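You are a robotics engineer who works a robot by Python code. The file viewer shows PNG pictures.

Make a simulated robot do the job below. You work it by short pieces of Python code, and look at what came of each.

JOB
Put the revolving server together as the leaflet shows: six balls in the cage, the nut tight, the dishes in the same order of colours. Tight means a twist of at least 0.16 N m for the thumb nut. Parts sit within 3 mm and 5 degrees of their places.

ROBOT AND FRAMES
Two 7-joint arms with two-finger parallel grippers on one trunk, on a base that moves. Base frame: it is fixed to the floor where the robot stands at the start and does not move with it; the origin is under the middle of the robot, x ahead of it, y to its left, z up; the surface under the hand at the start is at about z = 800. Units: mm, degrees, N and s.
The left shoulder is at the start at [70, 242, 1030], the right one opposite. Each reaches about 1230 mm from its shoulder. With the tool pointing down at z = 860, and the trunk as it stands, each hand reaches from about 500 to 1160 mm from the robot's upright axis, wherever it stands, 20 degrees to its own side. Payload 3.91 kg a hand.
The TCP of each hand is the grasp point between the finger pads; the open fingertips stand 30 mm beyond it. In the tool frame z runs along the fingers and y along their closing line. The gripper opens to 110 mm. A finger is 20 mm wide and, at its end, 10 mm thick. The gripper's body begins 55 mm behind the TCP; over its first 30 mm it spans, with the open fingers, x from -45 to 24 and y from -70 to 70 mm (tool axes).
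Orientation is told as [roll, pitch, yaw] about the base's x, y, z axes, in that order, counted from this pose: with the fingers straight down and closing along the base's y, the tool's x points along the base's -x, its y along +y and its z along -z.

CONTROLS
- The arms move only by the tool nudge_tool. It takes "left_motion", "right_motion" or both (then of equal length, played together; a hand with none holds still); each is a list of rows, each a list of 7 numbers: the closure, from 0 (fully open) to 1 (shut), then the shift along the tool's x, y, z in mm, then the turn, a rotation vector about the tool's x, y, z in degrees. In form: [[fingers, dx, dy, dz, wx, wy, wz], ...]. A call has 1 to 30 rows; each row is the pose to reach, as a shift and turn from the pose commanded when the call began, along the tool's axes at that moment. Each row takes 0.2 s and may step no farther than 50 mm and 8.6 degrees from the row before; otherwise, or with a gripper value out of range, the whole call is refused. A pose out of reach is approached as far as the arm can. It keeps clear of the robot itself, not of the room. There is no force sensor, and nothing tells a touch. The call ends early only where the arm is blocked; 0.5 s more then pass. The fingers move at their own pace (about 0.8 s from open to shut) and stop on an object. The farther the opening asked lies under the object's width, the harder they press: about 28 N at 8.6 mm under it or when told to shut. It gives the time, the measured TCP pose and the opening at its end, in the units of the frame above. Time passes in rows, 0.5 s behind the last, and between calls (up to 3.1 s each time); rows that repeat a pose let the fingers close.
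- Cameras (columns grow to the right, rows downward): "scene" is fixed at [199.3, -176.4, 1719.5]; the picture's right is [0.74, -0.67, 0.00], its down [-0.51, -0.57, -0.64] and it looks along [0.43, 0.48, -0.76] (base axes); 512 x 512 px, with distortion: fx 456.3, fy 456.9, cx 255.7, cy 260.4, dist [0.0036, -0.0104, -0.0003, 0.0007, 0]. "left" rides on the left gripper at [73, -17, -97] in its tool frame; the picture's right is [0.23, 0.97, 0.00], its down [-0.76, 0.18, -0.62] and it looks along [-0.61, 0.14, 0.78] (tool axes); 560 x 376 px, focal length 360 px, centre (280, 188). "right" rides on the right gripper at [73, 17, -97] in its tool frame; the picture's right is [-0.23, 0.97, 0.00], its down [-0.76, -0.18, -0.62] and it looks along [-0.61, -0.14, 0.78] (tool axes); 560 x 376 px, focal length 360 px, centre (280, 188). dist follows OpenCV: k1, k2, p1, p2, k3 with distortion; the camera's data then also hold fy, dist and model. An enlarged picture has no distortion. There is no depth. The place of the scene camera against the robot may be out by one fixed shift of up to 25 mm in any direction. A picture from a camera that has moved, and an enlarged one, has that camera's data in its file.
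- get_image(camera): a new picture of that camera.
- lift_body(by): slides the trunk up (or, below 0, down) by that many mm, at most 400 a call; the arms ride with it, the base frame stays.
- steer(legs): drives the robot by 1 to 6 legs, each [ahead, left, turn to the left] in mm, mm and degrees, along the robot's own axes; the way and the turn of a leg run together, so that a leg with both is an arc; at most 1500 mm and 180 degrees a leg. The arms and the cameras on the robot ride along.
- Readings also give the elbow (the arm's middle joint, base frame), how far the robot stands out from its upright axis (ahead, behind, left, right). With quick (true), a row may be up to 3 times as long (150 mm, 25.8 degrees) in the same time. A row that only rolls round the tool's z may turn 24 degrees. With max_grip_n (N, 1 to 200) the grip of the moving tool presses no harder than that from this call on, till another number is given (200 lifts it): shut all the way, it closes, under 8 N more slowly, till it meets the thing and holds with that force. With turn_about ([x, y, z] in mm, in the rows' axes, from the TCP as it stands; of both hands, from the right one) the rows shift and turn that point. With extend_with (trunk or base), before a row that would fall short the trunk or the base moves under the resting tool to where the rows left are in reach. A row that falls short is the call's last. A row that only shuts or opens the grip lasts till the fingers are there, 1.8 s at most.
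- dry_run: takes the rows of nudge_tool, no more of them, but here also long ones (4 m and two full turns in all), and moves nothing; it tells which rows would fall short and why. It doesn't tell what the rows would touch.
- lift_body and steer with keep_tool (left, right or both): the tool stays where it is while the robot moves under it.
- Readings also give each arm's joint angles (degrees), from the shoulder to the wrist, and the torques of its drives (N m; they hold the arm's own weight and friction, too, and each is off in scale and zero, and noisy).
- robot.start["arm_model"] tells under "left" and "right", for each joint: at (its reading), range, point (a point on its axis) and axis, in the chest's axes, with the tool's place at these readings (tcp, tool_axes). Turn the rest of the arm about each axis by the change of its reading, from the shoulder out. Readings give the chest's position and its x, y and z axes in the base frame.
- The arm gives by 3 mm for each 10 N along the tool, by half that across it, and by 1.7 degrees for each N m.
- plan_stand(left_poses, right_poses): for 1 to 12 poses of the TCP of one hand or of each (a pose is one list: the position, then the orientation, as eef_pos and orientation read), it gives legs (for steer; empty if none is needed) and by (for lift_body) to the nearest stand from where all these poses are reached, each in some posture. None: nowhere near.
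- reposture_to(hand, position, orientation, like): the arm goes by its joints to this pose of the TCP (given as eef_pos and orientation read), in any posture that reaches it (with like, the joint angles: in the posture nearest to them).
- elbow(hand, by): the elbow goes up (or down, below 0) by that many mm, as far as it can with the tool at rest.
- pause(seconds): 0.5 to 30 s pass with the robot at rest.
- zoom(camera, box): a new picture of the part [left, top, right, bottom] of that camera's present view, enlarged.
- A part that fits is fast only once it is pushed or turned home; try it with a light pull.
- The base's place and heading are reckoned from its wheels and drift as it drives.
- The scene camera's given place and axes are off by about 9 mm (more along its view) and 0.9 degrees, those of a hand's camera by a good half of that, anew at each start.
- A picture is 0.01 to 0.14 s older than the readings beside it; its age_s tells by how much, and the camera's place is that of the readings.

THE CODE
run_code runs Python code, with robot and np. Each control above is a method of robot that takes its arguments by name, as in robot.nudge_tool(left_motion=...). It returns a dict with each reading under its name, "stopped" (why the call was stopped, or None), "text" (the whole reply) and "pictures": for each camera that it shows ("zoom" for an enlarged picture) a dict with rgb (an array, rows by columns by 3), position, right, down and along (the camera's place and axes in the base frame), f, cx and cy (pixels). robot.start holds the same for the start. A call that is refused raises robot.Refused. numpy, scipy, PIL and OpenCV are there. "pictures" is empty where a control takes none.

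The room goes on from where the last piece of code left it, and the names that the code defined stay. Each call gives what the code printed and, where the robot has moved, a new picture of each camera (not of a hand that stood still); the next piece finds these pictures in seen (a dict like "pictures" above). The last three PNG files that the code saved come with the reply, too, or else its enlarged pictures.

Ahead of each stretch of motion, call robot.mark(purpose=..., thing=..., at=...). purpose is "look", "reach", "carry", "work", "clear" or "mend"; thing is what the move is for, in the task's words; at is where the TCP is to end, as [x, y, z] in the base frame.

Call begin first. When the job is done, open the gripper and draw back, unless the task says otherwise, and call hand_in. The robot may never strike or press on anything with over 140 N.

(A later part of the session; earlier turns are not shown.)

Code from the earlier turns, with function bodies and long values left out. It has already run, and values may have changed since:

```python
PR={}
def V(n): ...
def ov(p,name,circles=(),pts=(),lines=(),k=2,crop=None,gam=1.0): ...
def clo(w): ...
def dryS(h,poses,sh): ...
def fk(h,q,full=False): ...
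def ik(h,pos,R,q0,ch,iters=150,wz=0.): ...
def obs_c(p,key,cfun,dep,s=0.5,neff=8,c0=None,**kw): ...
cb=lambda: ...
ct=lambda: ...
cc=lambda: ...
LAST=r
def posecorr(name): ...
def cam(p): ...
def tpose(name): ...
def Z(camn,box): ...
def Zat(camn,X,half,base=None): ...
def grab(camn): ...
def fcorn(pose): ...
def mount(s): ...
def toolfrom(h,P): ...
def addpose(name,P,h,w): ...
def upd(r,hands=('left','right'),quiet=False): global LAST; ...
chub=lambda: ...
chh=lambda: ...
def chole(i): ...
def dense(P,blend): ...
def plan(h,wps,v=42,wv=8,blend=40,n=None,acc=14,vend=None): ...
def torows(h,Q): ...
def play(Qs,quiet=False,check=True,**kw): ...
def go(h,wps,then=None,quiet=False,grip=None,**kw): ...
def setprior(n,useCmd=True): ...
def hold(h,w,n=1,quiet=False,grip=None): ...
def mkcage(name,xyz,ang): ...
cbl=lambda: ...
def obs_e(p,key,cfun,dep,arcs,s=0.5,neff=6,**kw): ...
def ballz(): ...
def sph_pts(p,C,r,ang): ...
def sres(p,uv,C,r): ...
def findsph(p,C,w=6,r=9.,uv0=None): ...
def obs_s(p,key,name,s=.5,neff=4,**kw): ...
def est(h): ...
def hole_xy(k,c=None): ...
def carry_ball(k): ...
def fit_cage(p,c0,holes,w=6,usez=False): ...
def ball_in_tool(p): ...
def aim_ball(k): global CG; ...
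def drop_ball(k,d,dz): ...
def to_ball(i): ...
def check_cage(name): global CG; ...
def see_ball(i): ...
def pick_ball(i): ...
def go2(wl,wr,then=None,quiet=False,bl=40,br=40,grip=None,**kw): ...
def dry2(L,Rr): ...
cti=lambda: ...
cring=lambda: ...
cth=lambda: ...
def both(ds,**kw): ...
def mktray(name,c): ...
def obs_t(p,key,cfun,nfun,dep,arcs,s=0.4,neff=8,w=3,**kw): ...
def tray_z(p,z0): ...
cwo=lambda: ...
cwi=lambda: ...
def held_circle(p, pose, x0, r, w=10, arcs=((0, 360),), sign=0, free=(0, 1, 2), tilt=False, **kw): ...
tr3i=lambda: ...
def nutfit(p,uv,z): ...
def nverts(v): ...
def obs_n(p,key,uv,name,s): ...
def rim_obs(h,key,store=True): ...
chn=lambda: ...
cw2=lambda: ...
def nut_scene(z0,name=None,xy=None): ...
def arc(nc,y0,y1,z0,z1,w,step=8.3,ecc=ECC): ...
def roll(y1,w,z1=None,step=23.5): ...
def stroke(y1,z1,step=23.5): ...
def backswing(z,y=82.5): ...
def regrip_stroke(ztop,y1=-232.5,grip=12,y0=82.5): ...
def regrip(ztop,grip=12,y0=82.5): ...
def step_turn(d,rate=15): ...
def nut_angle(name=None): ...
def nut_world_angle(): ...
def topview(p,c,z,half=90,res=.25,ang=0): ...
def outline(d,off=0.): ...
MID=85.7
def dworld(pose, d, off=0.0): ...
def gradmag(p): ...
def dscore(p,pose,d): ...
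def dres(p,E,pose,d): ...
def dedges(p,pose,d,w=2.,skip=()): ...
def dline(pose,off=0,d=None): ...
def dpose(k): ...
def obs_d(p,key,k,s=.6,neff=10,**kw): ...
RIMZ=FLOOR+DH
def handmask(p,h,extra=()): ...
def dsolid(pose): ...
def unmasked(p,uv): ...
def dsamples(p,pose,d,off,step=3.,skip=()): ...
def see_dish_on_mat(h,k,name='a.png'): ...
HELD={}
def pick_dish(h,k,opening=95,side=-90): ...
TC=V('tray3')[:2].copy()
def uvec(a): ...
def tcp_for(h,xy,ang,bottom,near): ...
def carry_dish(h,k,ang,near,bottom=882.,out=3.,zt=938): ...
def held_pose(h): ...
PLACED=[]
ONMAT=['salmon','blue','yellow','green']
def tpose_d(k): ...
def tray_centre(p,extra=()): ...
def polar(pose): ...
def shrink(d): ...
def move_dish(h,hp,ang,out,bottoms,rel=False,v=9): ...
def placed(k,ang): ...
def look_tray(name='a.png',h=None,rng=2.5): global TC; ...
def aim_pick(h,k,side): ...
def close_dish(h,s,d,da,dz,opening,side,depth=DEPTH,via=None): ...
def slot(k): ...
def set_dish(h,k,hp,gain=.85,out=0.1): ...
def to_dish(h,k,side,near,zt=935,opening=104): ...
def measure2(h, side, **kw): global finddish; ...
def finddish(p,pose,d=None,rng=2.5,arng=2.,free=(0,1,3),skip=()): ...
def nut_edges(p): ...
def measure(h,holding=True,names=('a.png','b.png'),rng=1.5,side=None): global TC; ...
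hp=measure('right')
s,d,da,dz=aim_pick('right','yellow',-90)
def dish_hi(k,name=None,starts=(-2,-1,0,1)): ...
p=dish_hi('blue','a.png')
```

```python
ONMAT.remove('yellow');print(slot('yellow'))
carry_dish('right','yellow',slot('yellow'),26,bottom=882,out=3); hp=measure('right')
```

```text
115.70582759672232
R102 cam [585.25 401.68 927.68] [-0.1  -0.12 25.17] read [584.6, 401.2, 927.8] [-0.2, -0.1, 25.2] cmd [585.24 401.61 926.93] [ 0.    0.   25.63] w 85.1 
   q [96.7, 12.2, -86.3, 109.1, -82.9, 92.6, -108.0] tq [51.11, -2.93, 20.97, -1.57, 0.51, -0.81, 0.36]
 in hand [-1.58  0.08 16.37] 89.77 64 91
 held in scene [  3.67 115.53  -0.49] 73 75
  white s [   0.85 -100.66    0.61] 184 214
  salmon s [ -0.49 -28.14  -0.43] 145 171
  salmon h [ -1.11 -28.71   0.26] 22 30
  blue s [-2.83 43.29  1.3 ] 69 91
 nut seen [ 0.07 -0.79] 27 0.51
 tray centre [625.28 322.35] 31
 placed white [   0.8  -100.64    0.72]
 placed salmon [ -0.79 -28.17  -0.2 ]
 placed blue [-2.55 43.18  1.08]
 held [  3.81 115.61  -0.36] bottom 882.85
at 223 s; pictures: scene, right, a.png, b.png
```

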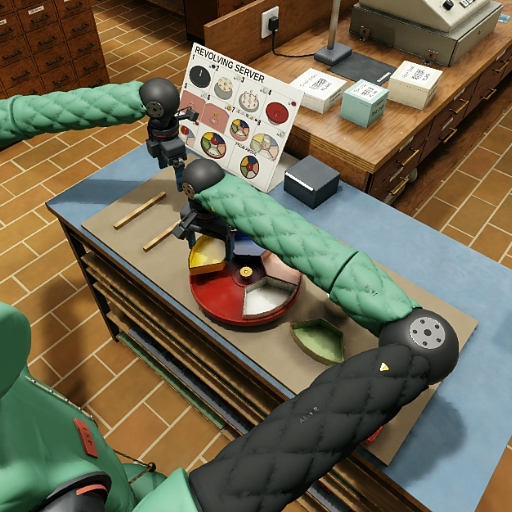

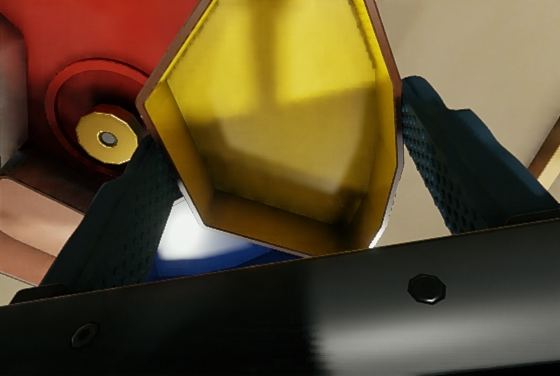

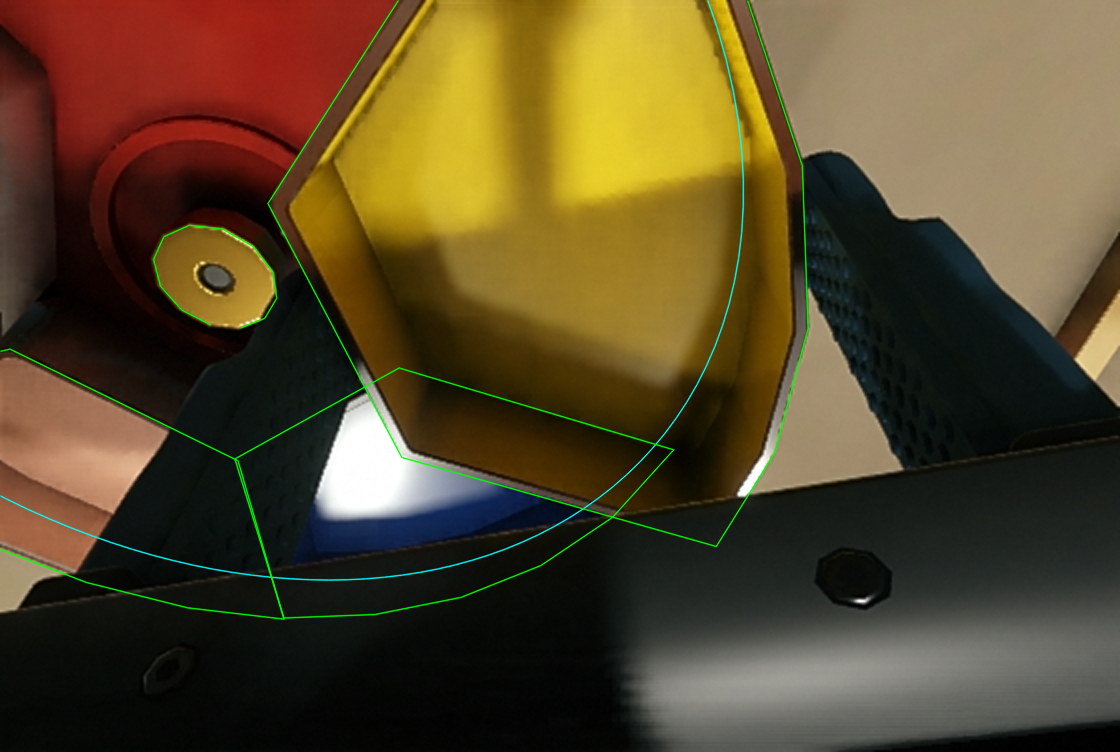

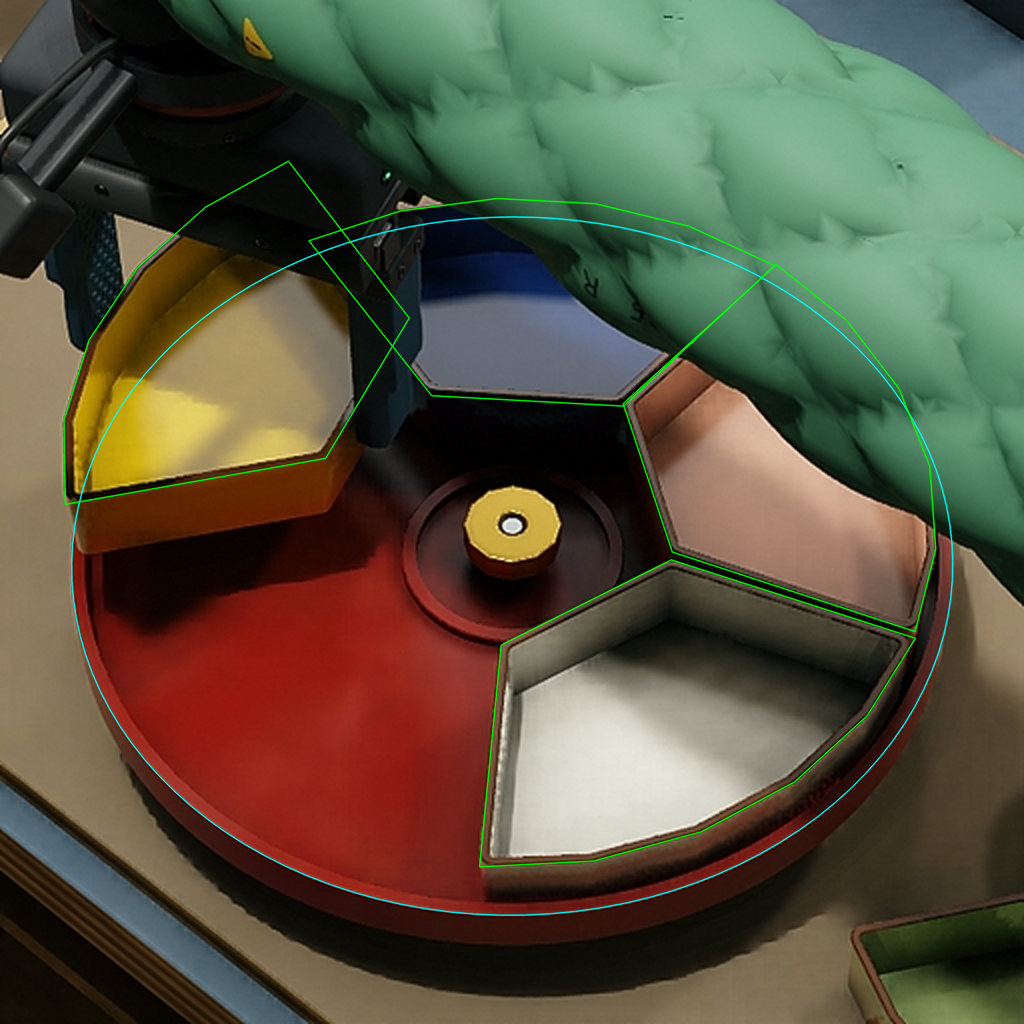

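```python
def setpolar(k,r,a,tw):
    PR['t_'+k][0][:]=np.r_[TC+(MID+r)*uvec(a),a+tw]
bad=tpose_d('blue').copy()
setpolar('blue',-0.31,43.9,-0.17);print(polar(tpose_d('blue')),tpose_d('blue'),bad)
p=Zat('scene',np.r_[TC+45*uvec(44),RIMZ],22)
ov(p,'a.png',lines=[dline(tpose_d('blue')),dline(tpose_d('blue'),V('dish')[3])],gam=.6)
ov(p,'b.png',gam=.6)
```

```text
[-0.31 43.9  -0.17] [686.78 381.63 877.55  43.73] [685.89 379.31 877.55  44.25]
at 223 s; pictures: a.png, b.png
```

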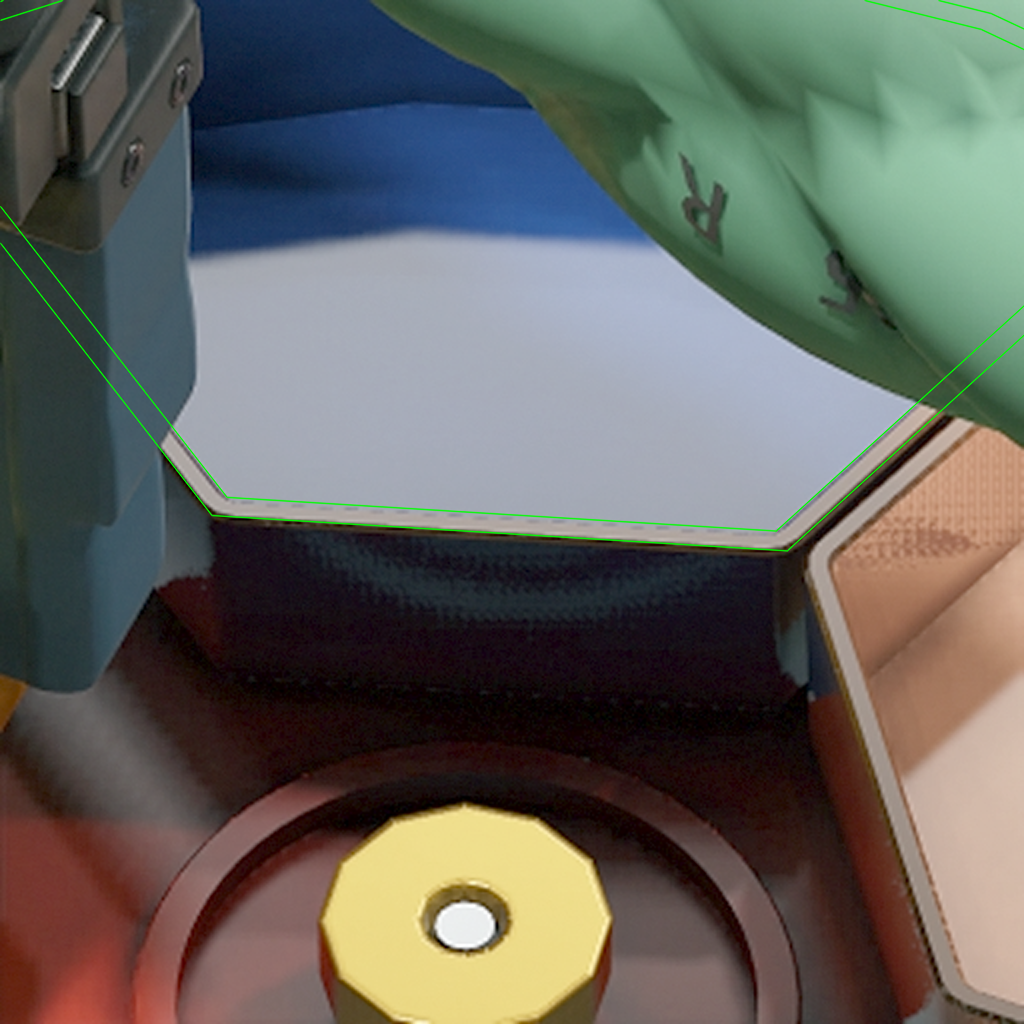

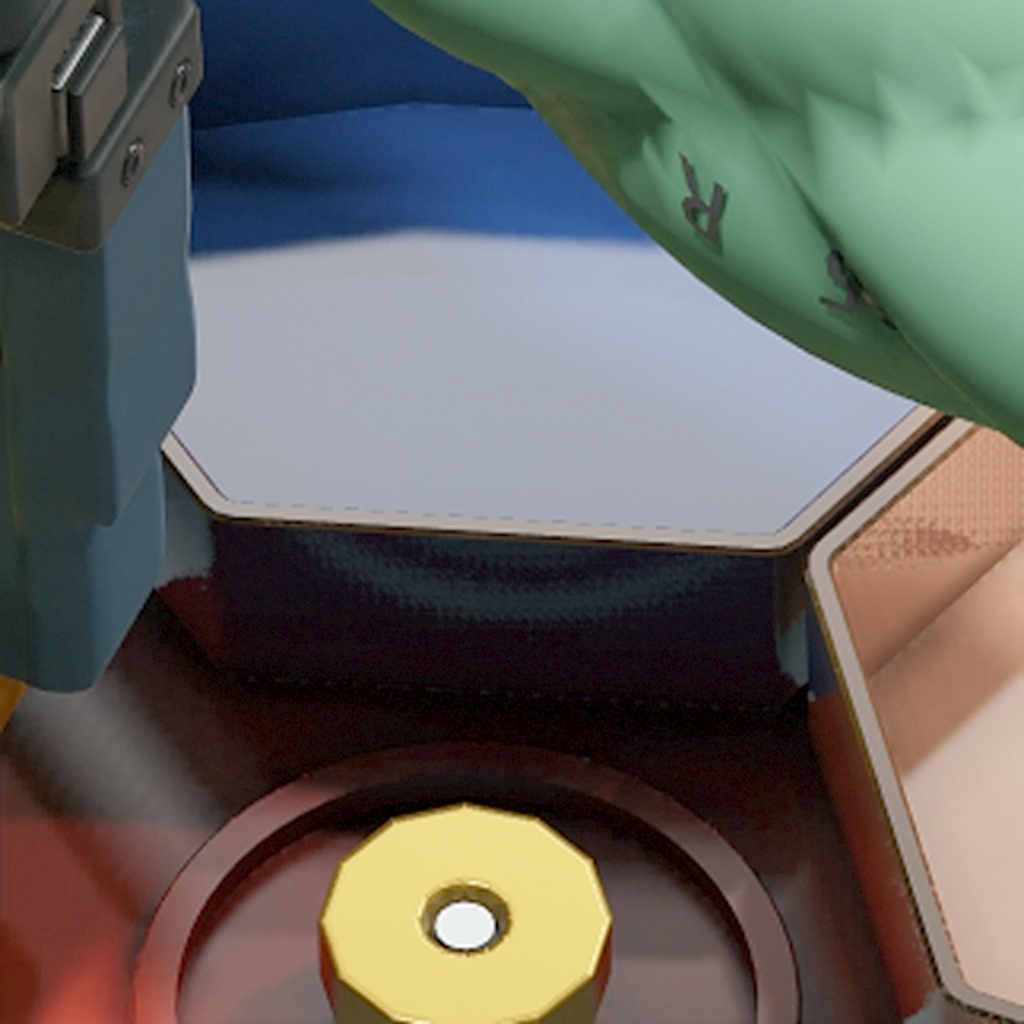

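```python
print(slot('yellow'))
robot.mark(purpose='carry',thing='yellow dish',at=[*(TC+MID*uvec(slot('yellow'))),RIMZ+17.3])
move_dish('right',hp,slot('yellow'),0,[(0.1,872),(1,864),(1,861.5)])
PLACED.remove('blue'); hp=measure('right'); PLACED.append('blue'); print(slot('yellow'))
```

```text
115.72958005253321
 move [ 1.07 -2.53] 0.29
R103 cam [587.1  397.82 906.15] [-0.14 -0.09 25.65] read [586.2, 398.7, 907.1] [-0.2, 0.0, 25.7] cmd [586.31 399.07 905.58] [ 0.    0.   25.92] w 85.1 
   q [95.5, 12.5, -87.4, 109.5, -84.3, 91.8, -108.7] tq [49.84, -3.39, 21.26, -1.69, 0.67, -0.59, 0.3]
 in hand [-1.66  0.03 16.51] 90.23 65 89
 held in scene [  0.31 115.11   0.51] 70 71
  white s [   0.83 -100.65    0.63] 184 213
  salmon s [ -0.35 -28.04  -0.74] 112 138
 nut seen [-0.62 -0.63] 24 0.3
 tray centre [625.27 322.4 ] 35
 placed white [   0.76 -100.63    0.73]
 placed salmon [ -0.43 -28.06  -0.69]
 held [  0.21 115.32   0.42] bottom 862.03
115.72406128773542
at 225 s; pictures: scene, right, a.png, b.png
```

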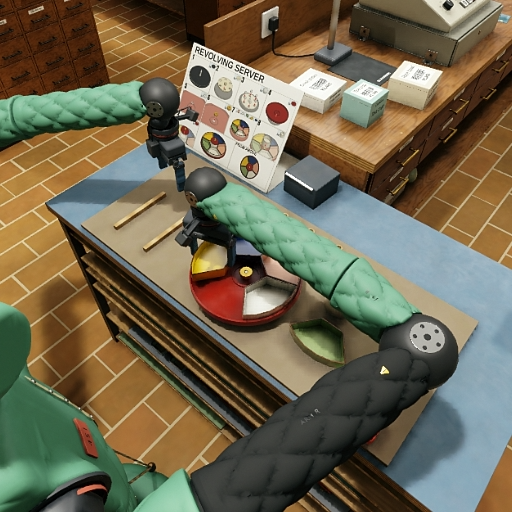

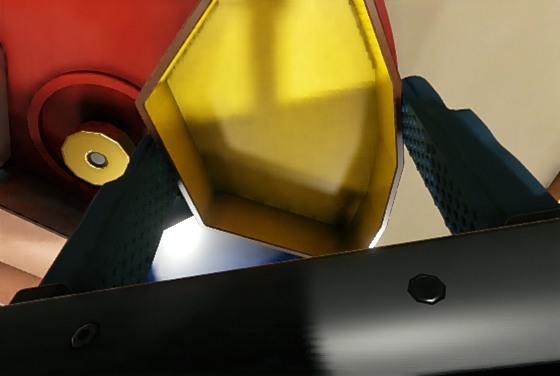

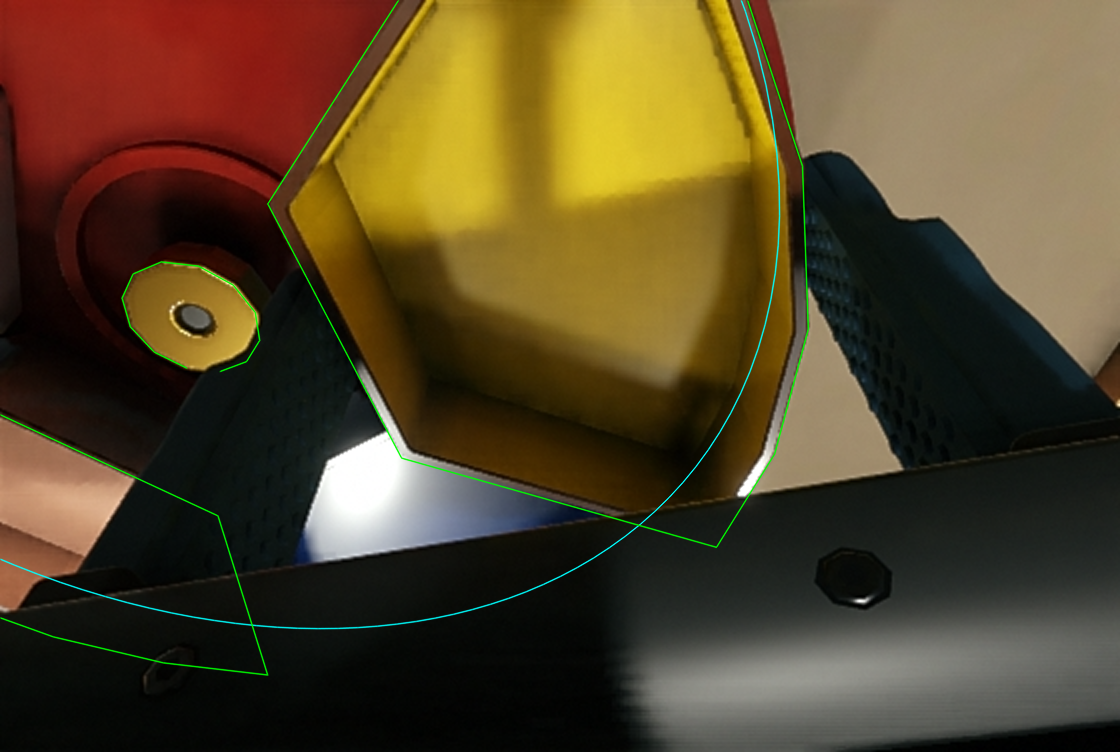

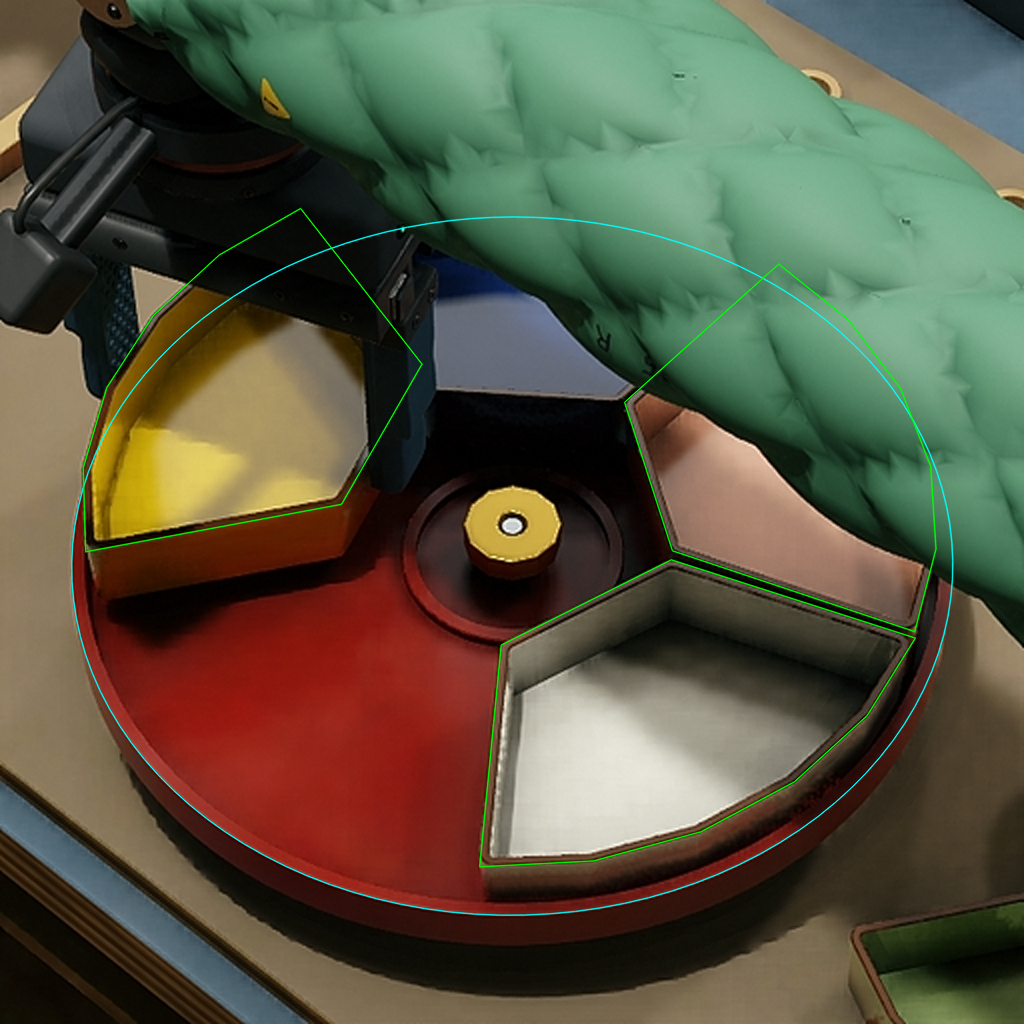

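```python
robot.mark(purpose='carry',thing='yellow dish',at=[*(TC+MID*uvec(slot('yellow'))),RIMZ+17.3])
set_dish('right','yellow',hp,gain=0.0)
print(LAST['right_grip_width'])
p=Z('right',[0,0,560,376]);ps=Zat('scene',np.r_[TC,872],66)
ov(p,'a.png',lines=[dline(tpose_d('yellow'))]);ov(ps,'b.png',lines=[dline(tpose_d(k)) for k in PLACED])
```

```text
move [-0. -0.] -0.01
R104 cam [586.02 397.77 894.13] [-0.17  0.02 25.78] read [585.8, 398.1, 894.4] [-0.2, 0.0, 25.7] cmd [586.31 399.07 892.85] [ 0.    0.   25.92] w 93.4 
   q [95.0, 12.6, -88.6, 109.7, -85.1, 90.8, -108.6] tq [49.28, -3.43, 20.96, -0.59, 0.65, -0.76, 0.25]
93.4
at 227 s; pictures: scene, right, a.png, b.png
```

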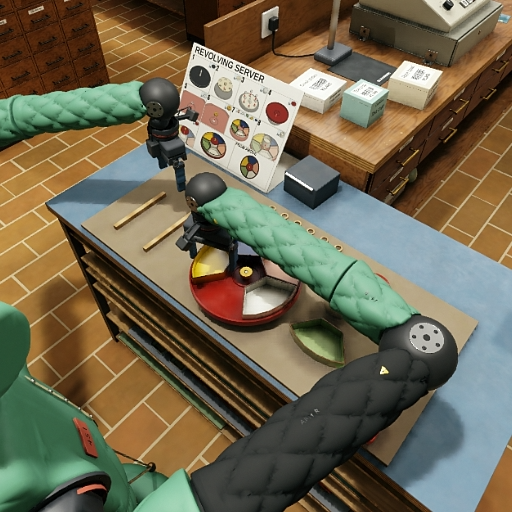

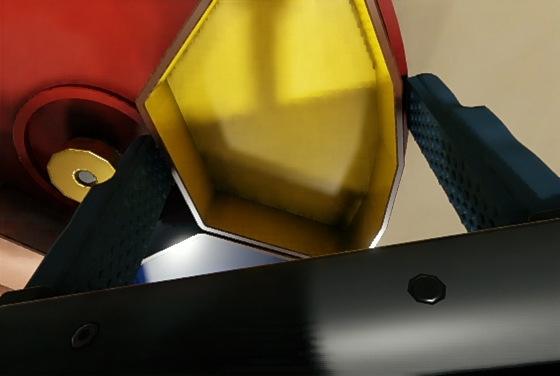

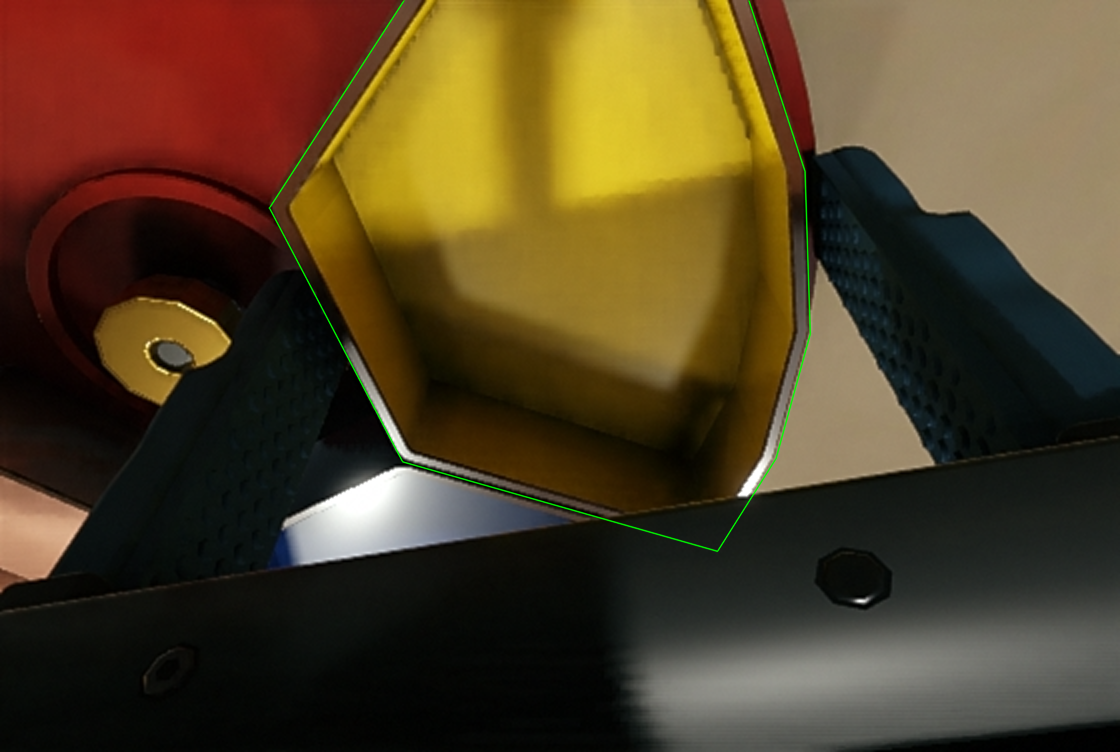

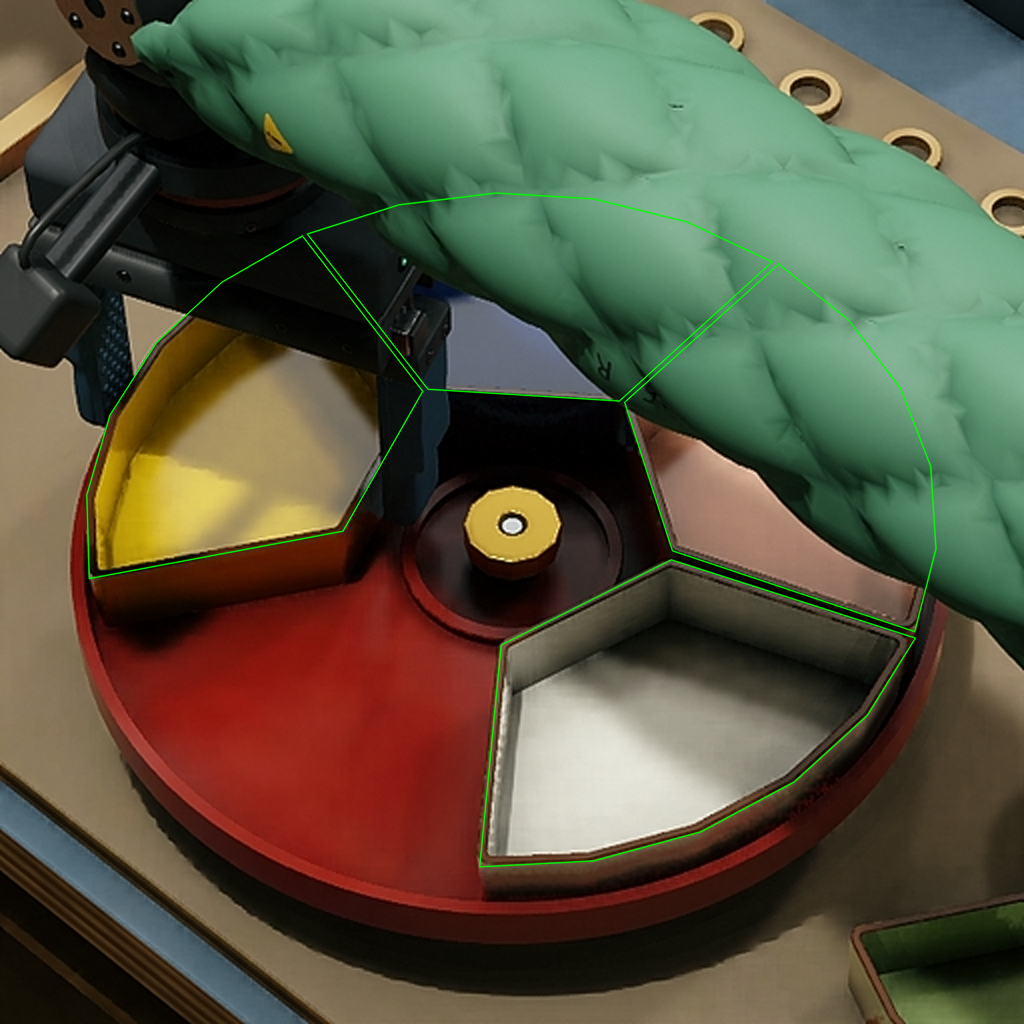

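```python
to_dish('right','green',90,-83); look_tray('b.png'); s,d,da,dz=aim_pick('right','green',90)
```

```text
R105 cam [642.83  90.04 890.89] [  0.01  -0.08 -82.95] read [642.0, 90.4, 891.4] [-0.2, -0.1, -82.8] cmd [641.77  91.54 890.  ] [  0.     0.   -82.73] w 103.5 
   q [98.5, 45.5, -93.3, 120.8, -83.9, 89.3, -22.1] tq [44.8, -7.16, 19.78, -2.14, 0.54, -0.68, 0.21]
white 187 209; salmon 119 141; blue 149 211; yellow 183 207; centre [625.24 322.86] 41
  white [   0.65 -100.89    0.88]
  salmon [ -0.31 -28.21  -0.73]
  blue [-2.7  43.11  0.07]
  yellow [ -0.41 116.09  -0.39]
 dish seen [ 641.14   92.02  838.28 -172.85] 130 153 known [ 641.77   91.54  839.13 -172.73]
 corr [-0.87  2.  ] 0.12 0.57
at 231 s; pictures: scene, right, b.png, a.png
```

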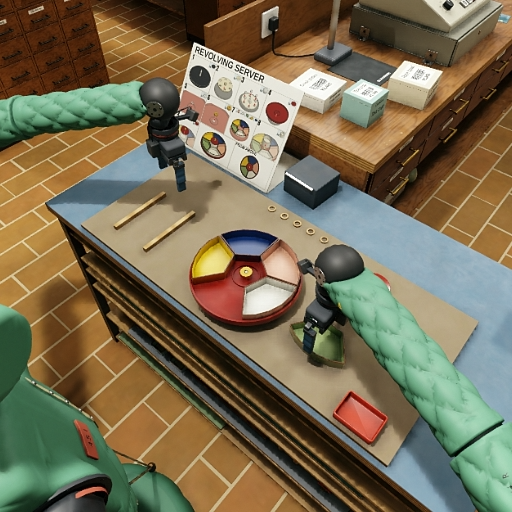

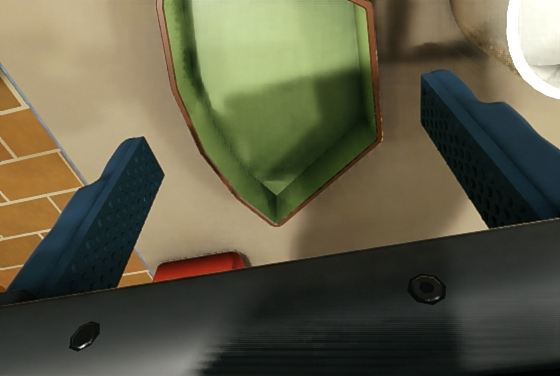

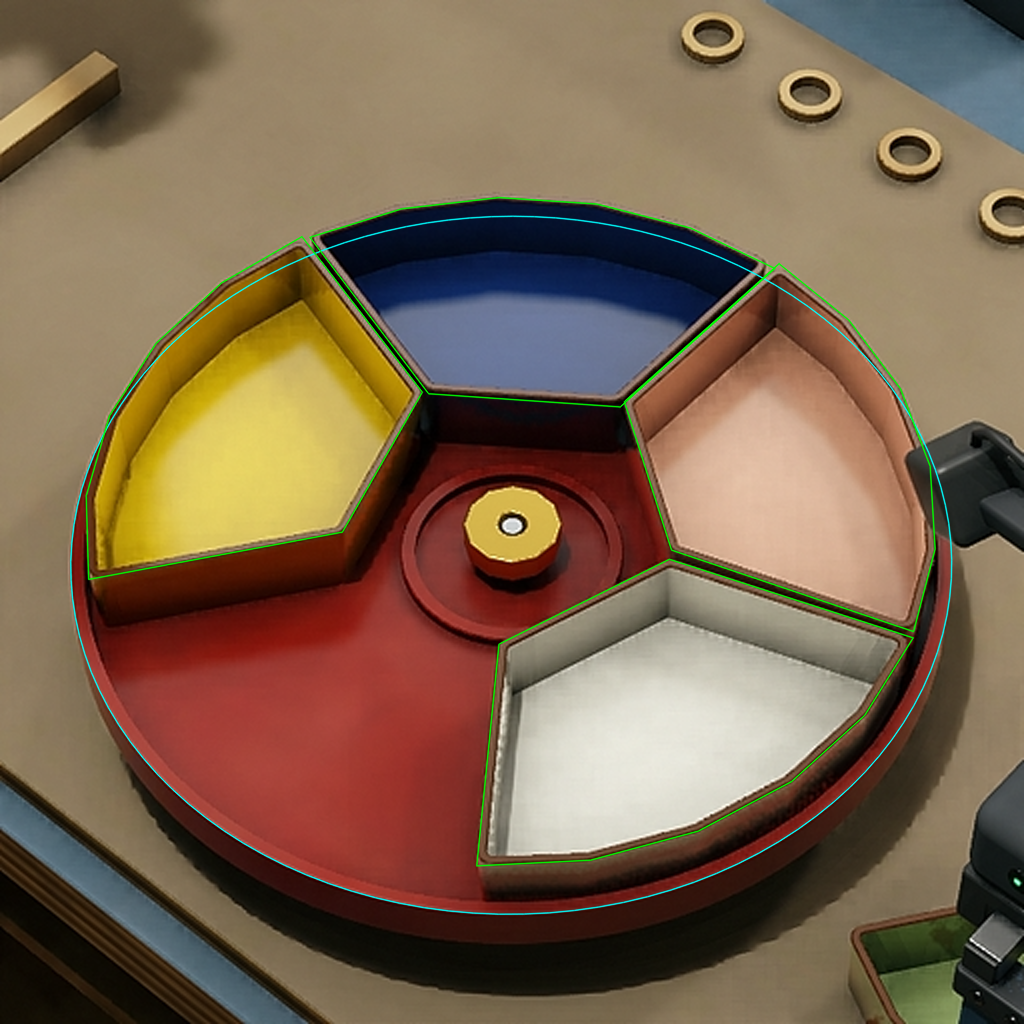

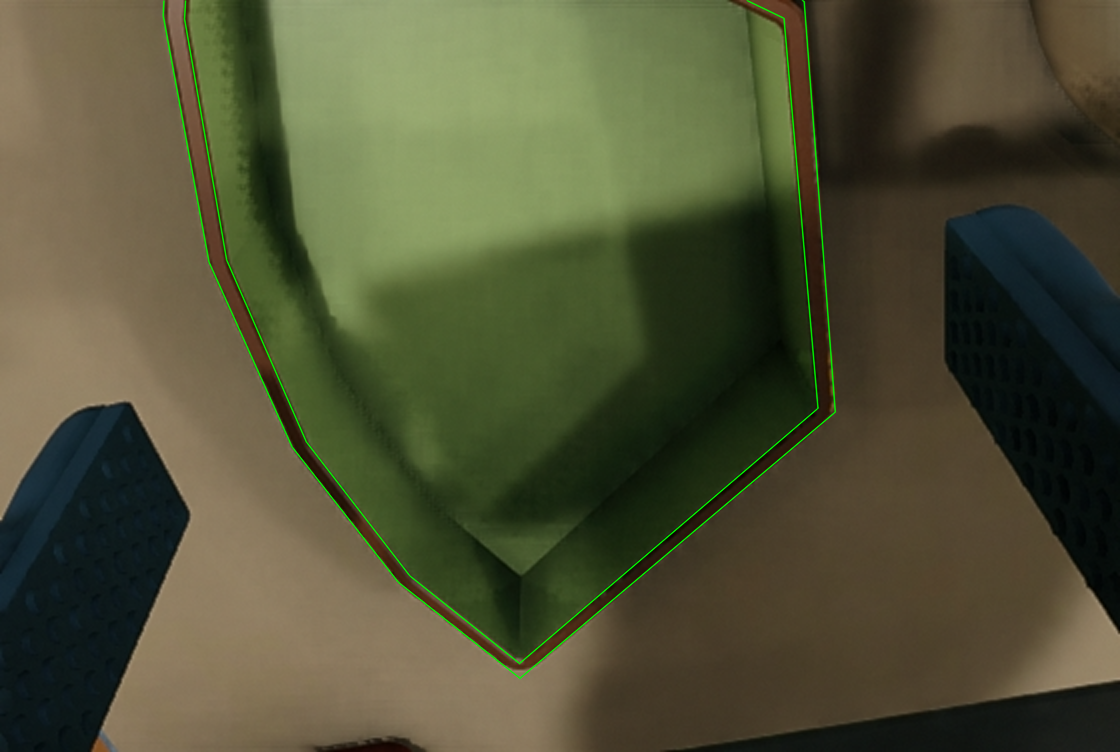

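```python
setpolar('blue',-0.31,43.7,-0.17)
for k,nm in(('salmon','c.png'),('blue','c.png'),('white','a.png'),('yellow','b.png')): dish_hi(k,nm,starts=(-1,0,1))
print(slot('green'),TC)
cupv1=Z('right',[420,0,560,110])
```

```text
salmon [ -0.24 -28.08  -1.  ] (126, 147)
blue [-0.29 43.76 -0.08] (176, 215)
white [   0.76 -100.89    0.86] (203, 212)
yellow [ -0.32 116.18  -0.42] (181, 215)
-172.30706656666018 [625.24 322.86]
at 231 s; pictures: c.png, a.png, b.png
```

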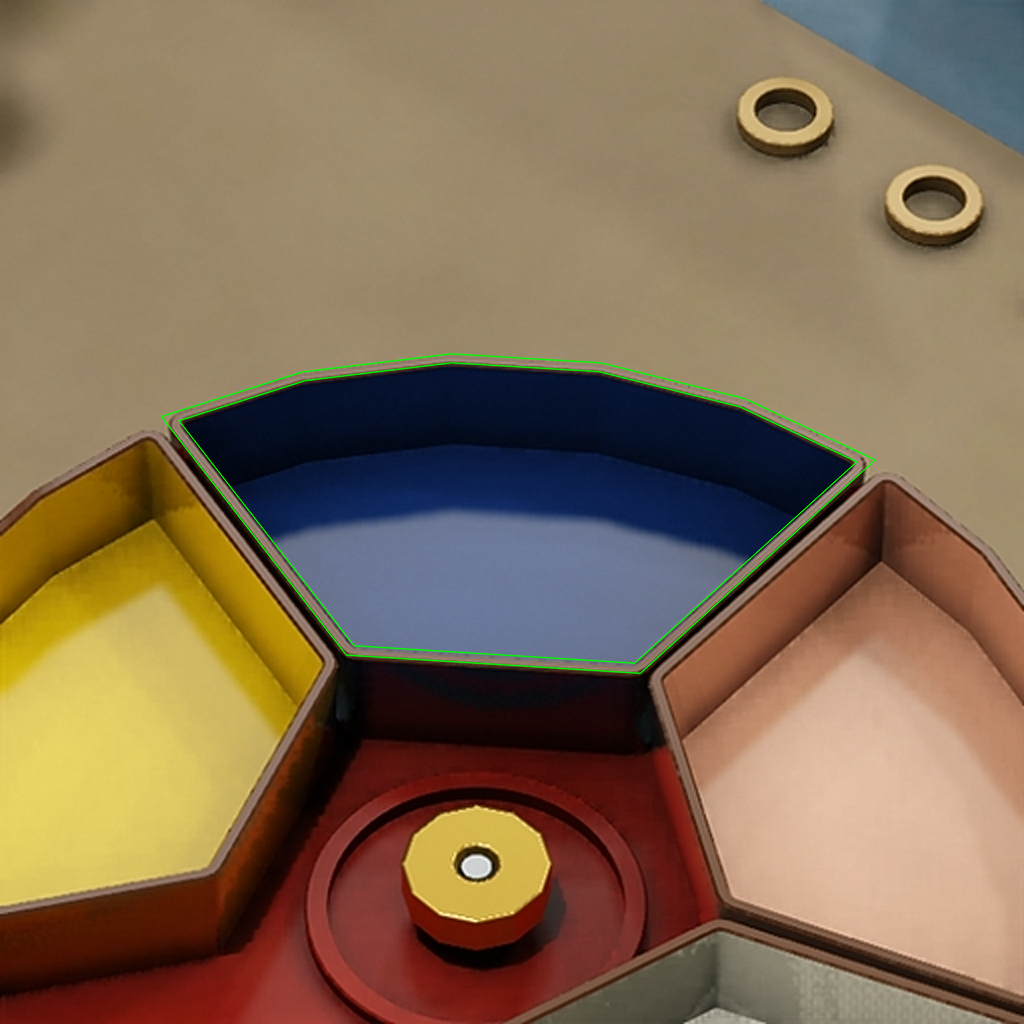

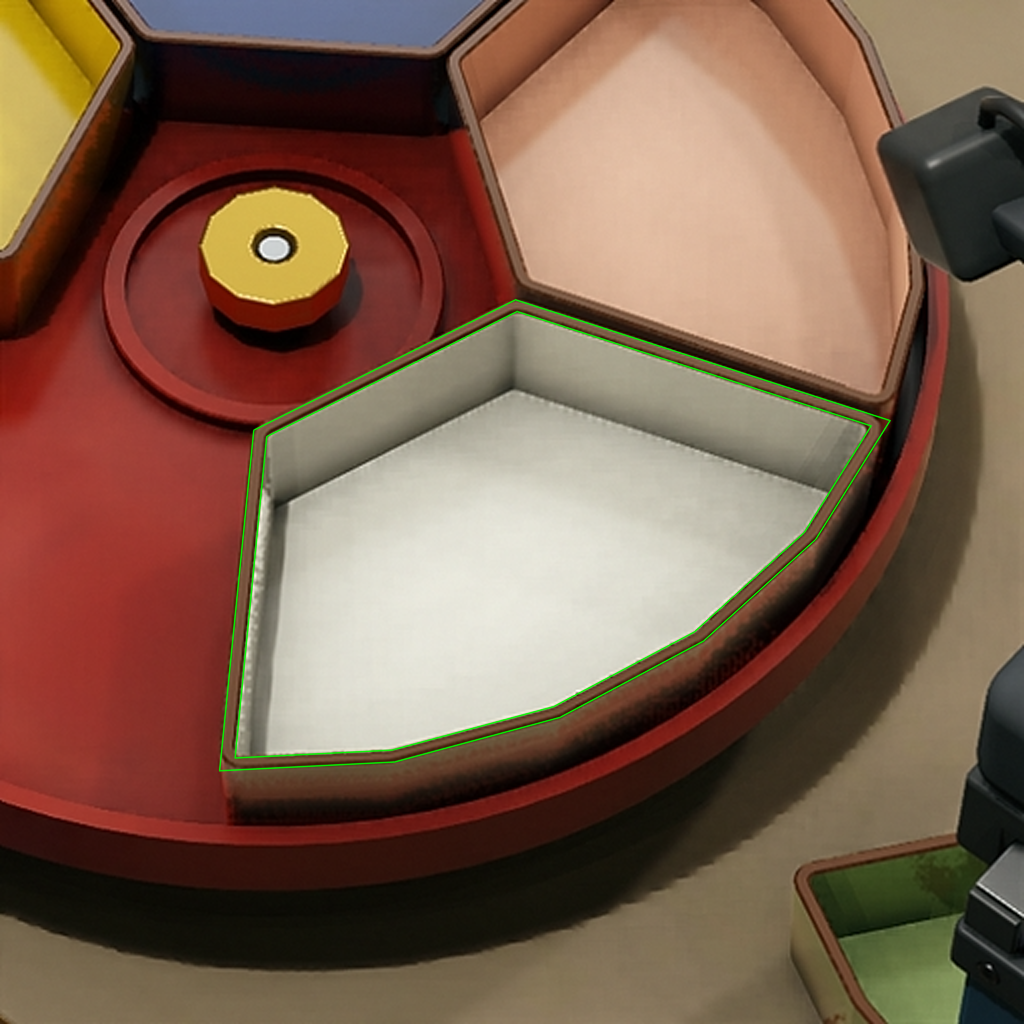

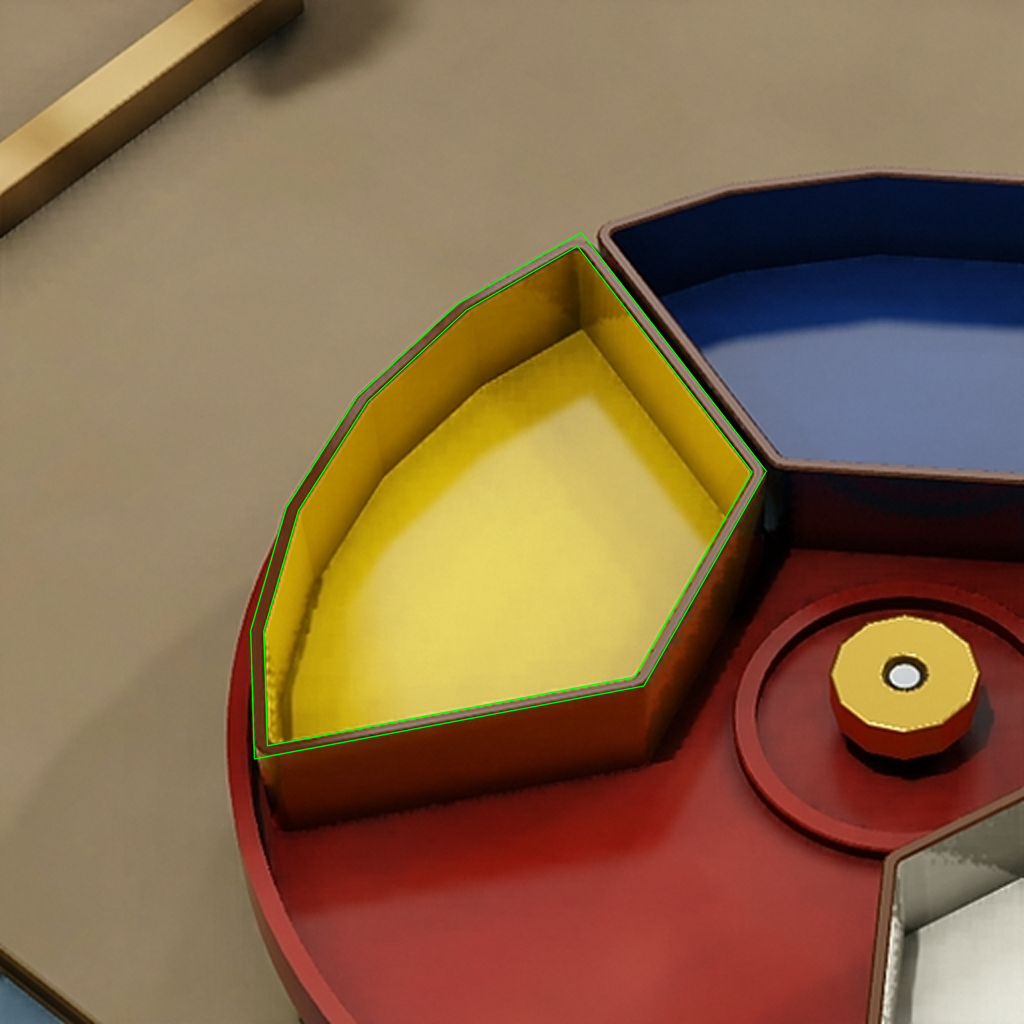

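```python
robot.mark(purpose='reach',thing='green dish',at=[*V('d_green')[:2],856])
close_dish('right',s,d,da,dz,95,90,via=876);print(HELD['right'])
cupv2=Z('right',[420,0,560,110])
```

```text
R106 cam [640.54  91.66 857.41] [  0.02  -0.24 -82.97] read [641.4, 91.7, 857.2] [-0.1, -0.2, -82.8] cmd [641.32  92.58 855.13] [  0.     0.   -82.64] w 85.4 
   q [96.0, 45.3, -95.0, 121.3, -87.2, 87.2, -21.5] tq [43.44, -4.46, 19.2, -0.88, 0.62, -0.76, 0.29]
 held (array([-2.26, -0.05, 17.71]), np.float64(-89.91321992967269)) 70 94
(array([-2.26, -0.05, 17.71]), np.float64(-89.91321992967269))
at 233 s; pictures: scene, right, c.png
```

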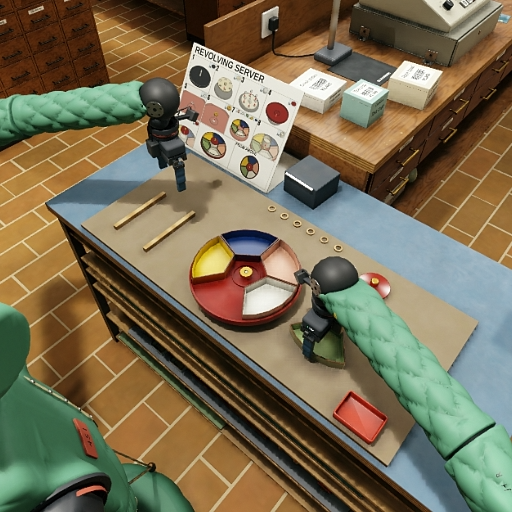

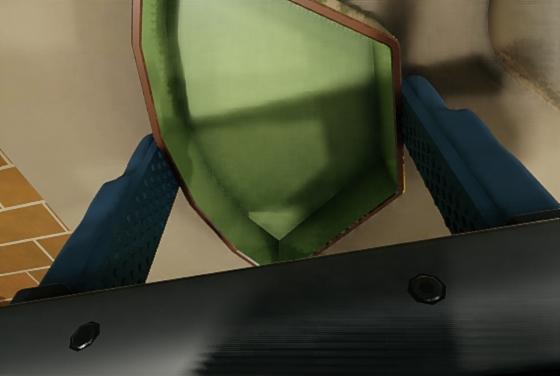

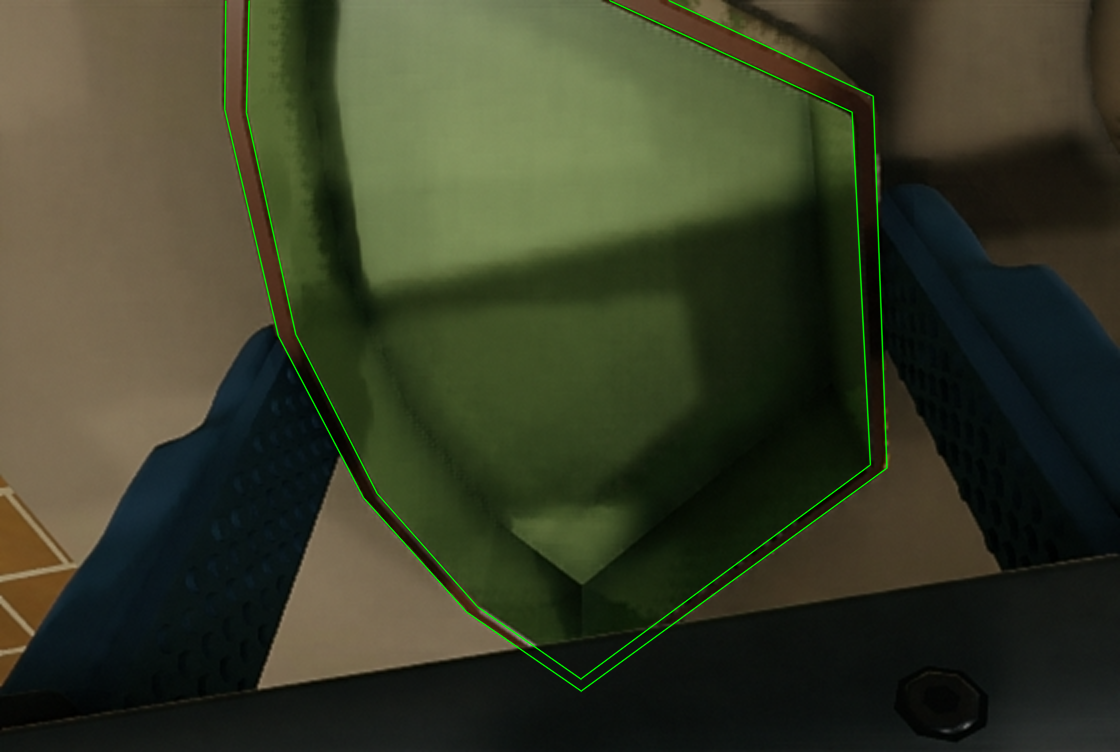

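```python
ONMAT.remove('green')
carry_dish('right','green',-172.35,-83,bottom=882,out=4)
keep={k:PR['t_'+k][0].copy() for k in PLACED}
hp=measure('right')
```

```text
R107 cam [535.61 311.05 927.58] [ -0.03  -0.21 -82.55] read [535.2, 311.9, 927.7] [0.0, -0.2, -82.5] cmd [536.1  313.17 927.46] [  0.     0.   -82.44] w 85.4 
   q [101.9, 21.7, -90.7, 121.7, -79.2, 87.4, 2.1] tq [47.49, -3.26, 20.03, -3.59, 0.46, -0.94, 0.47]
 in hand [-2.17  0.03 17.69] -90.01 78 94
 held in scene [   4.65 -171.43   -0.94] 78 89
  white s [   0.87 -101.06    0.82] 181 203
  salmon s [ -2.53 -28.59  -2.65] 55 90
  blue s [ 0.41 41.53  3.51] 11 15
 nut seen [ 0.21 -0.43] 36 0.66
 tray centre [625.17 322.79] 30
 placed white [   0.88 -101.08    0.87]
 placed salmon [ -2.27 -28.54  -2.39]
 placed blue [-0.29 43.76 -0.08]
 placed yellow [ -0.32 116.18  -0.42]
 held [   4.13 -171.75   -0.66] bottom 881.19
at 236 s; pictures: scene, right, a.png, b.png
```

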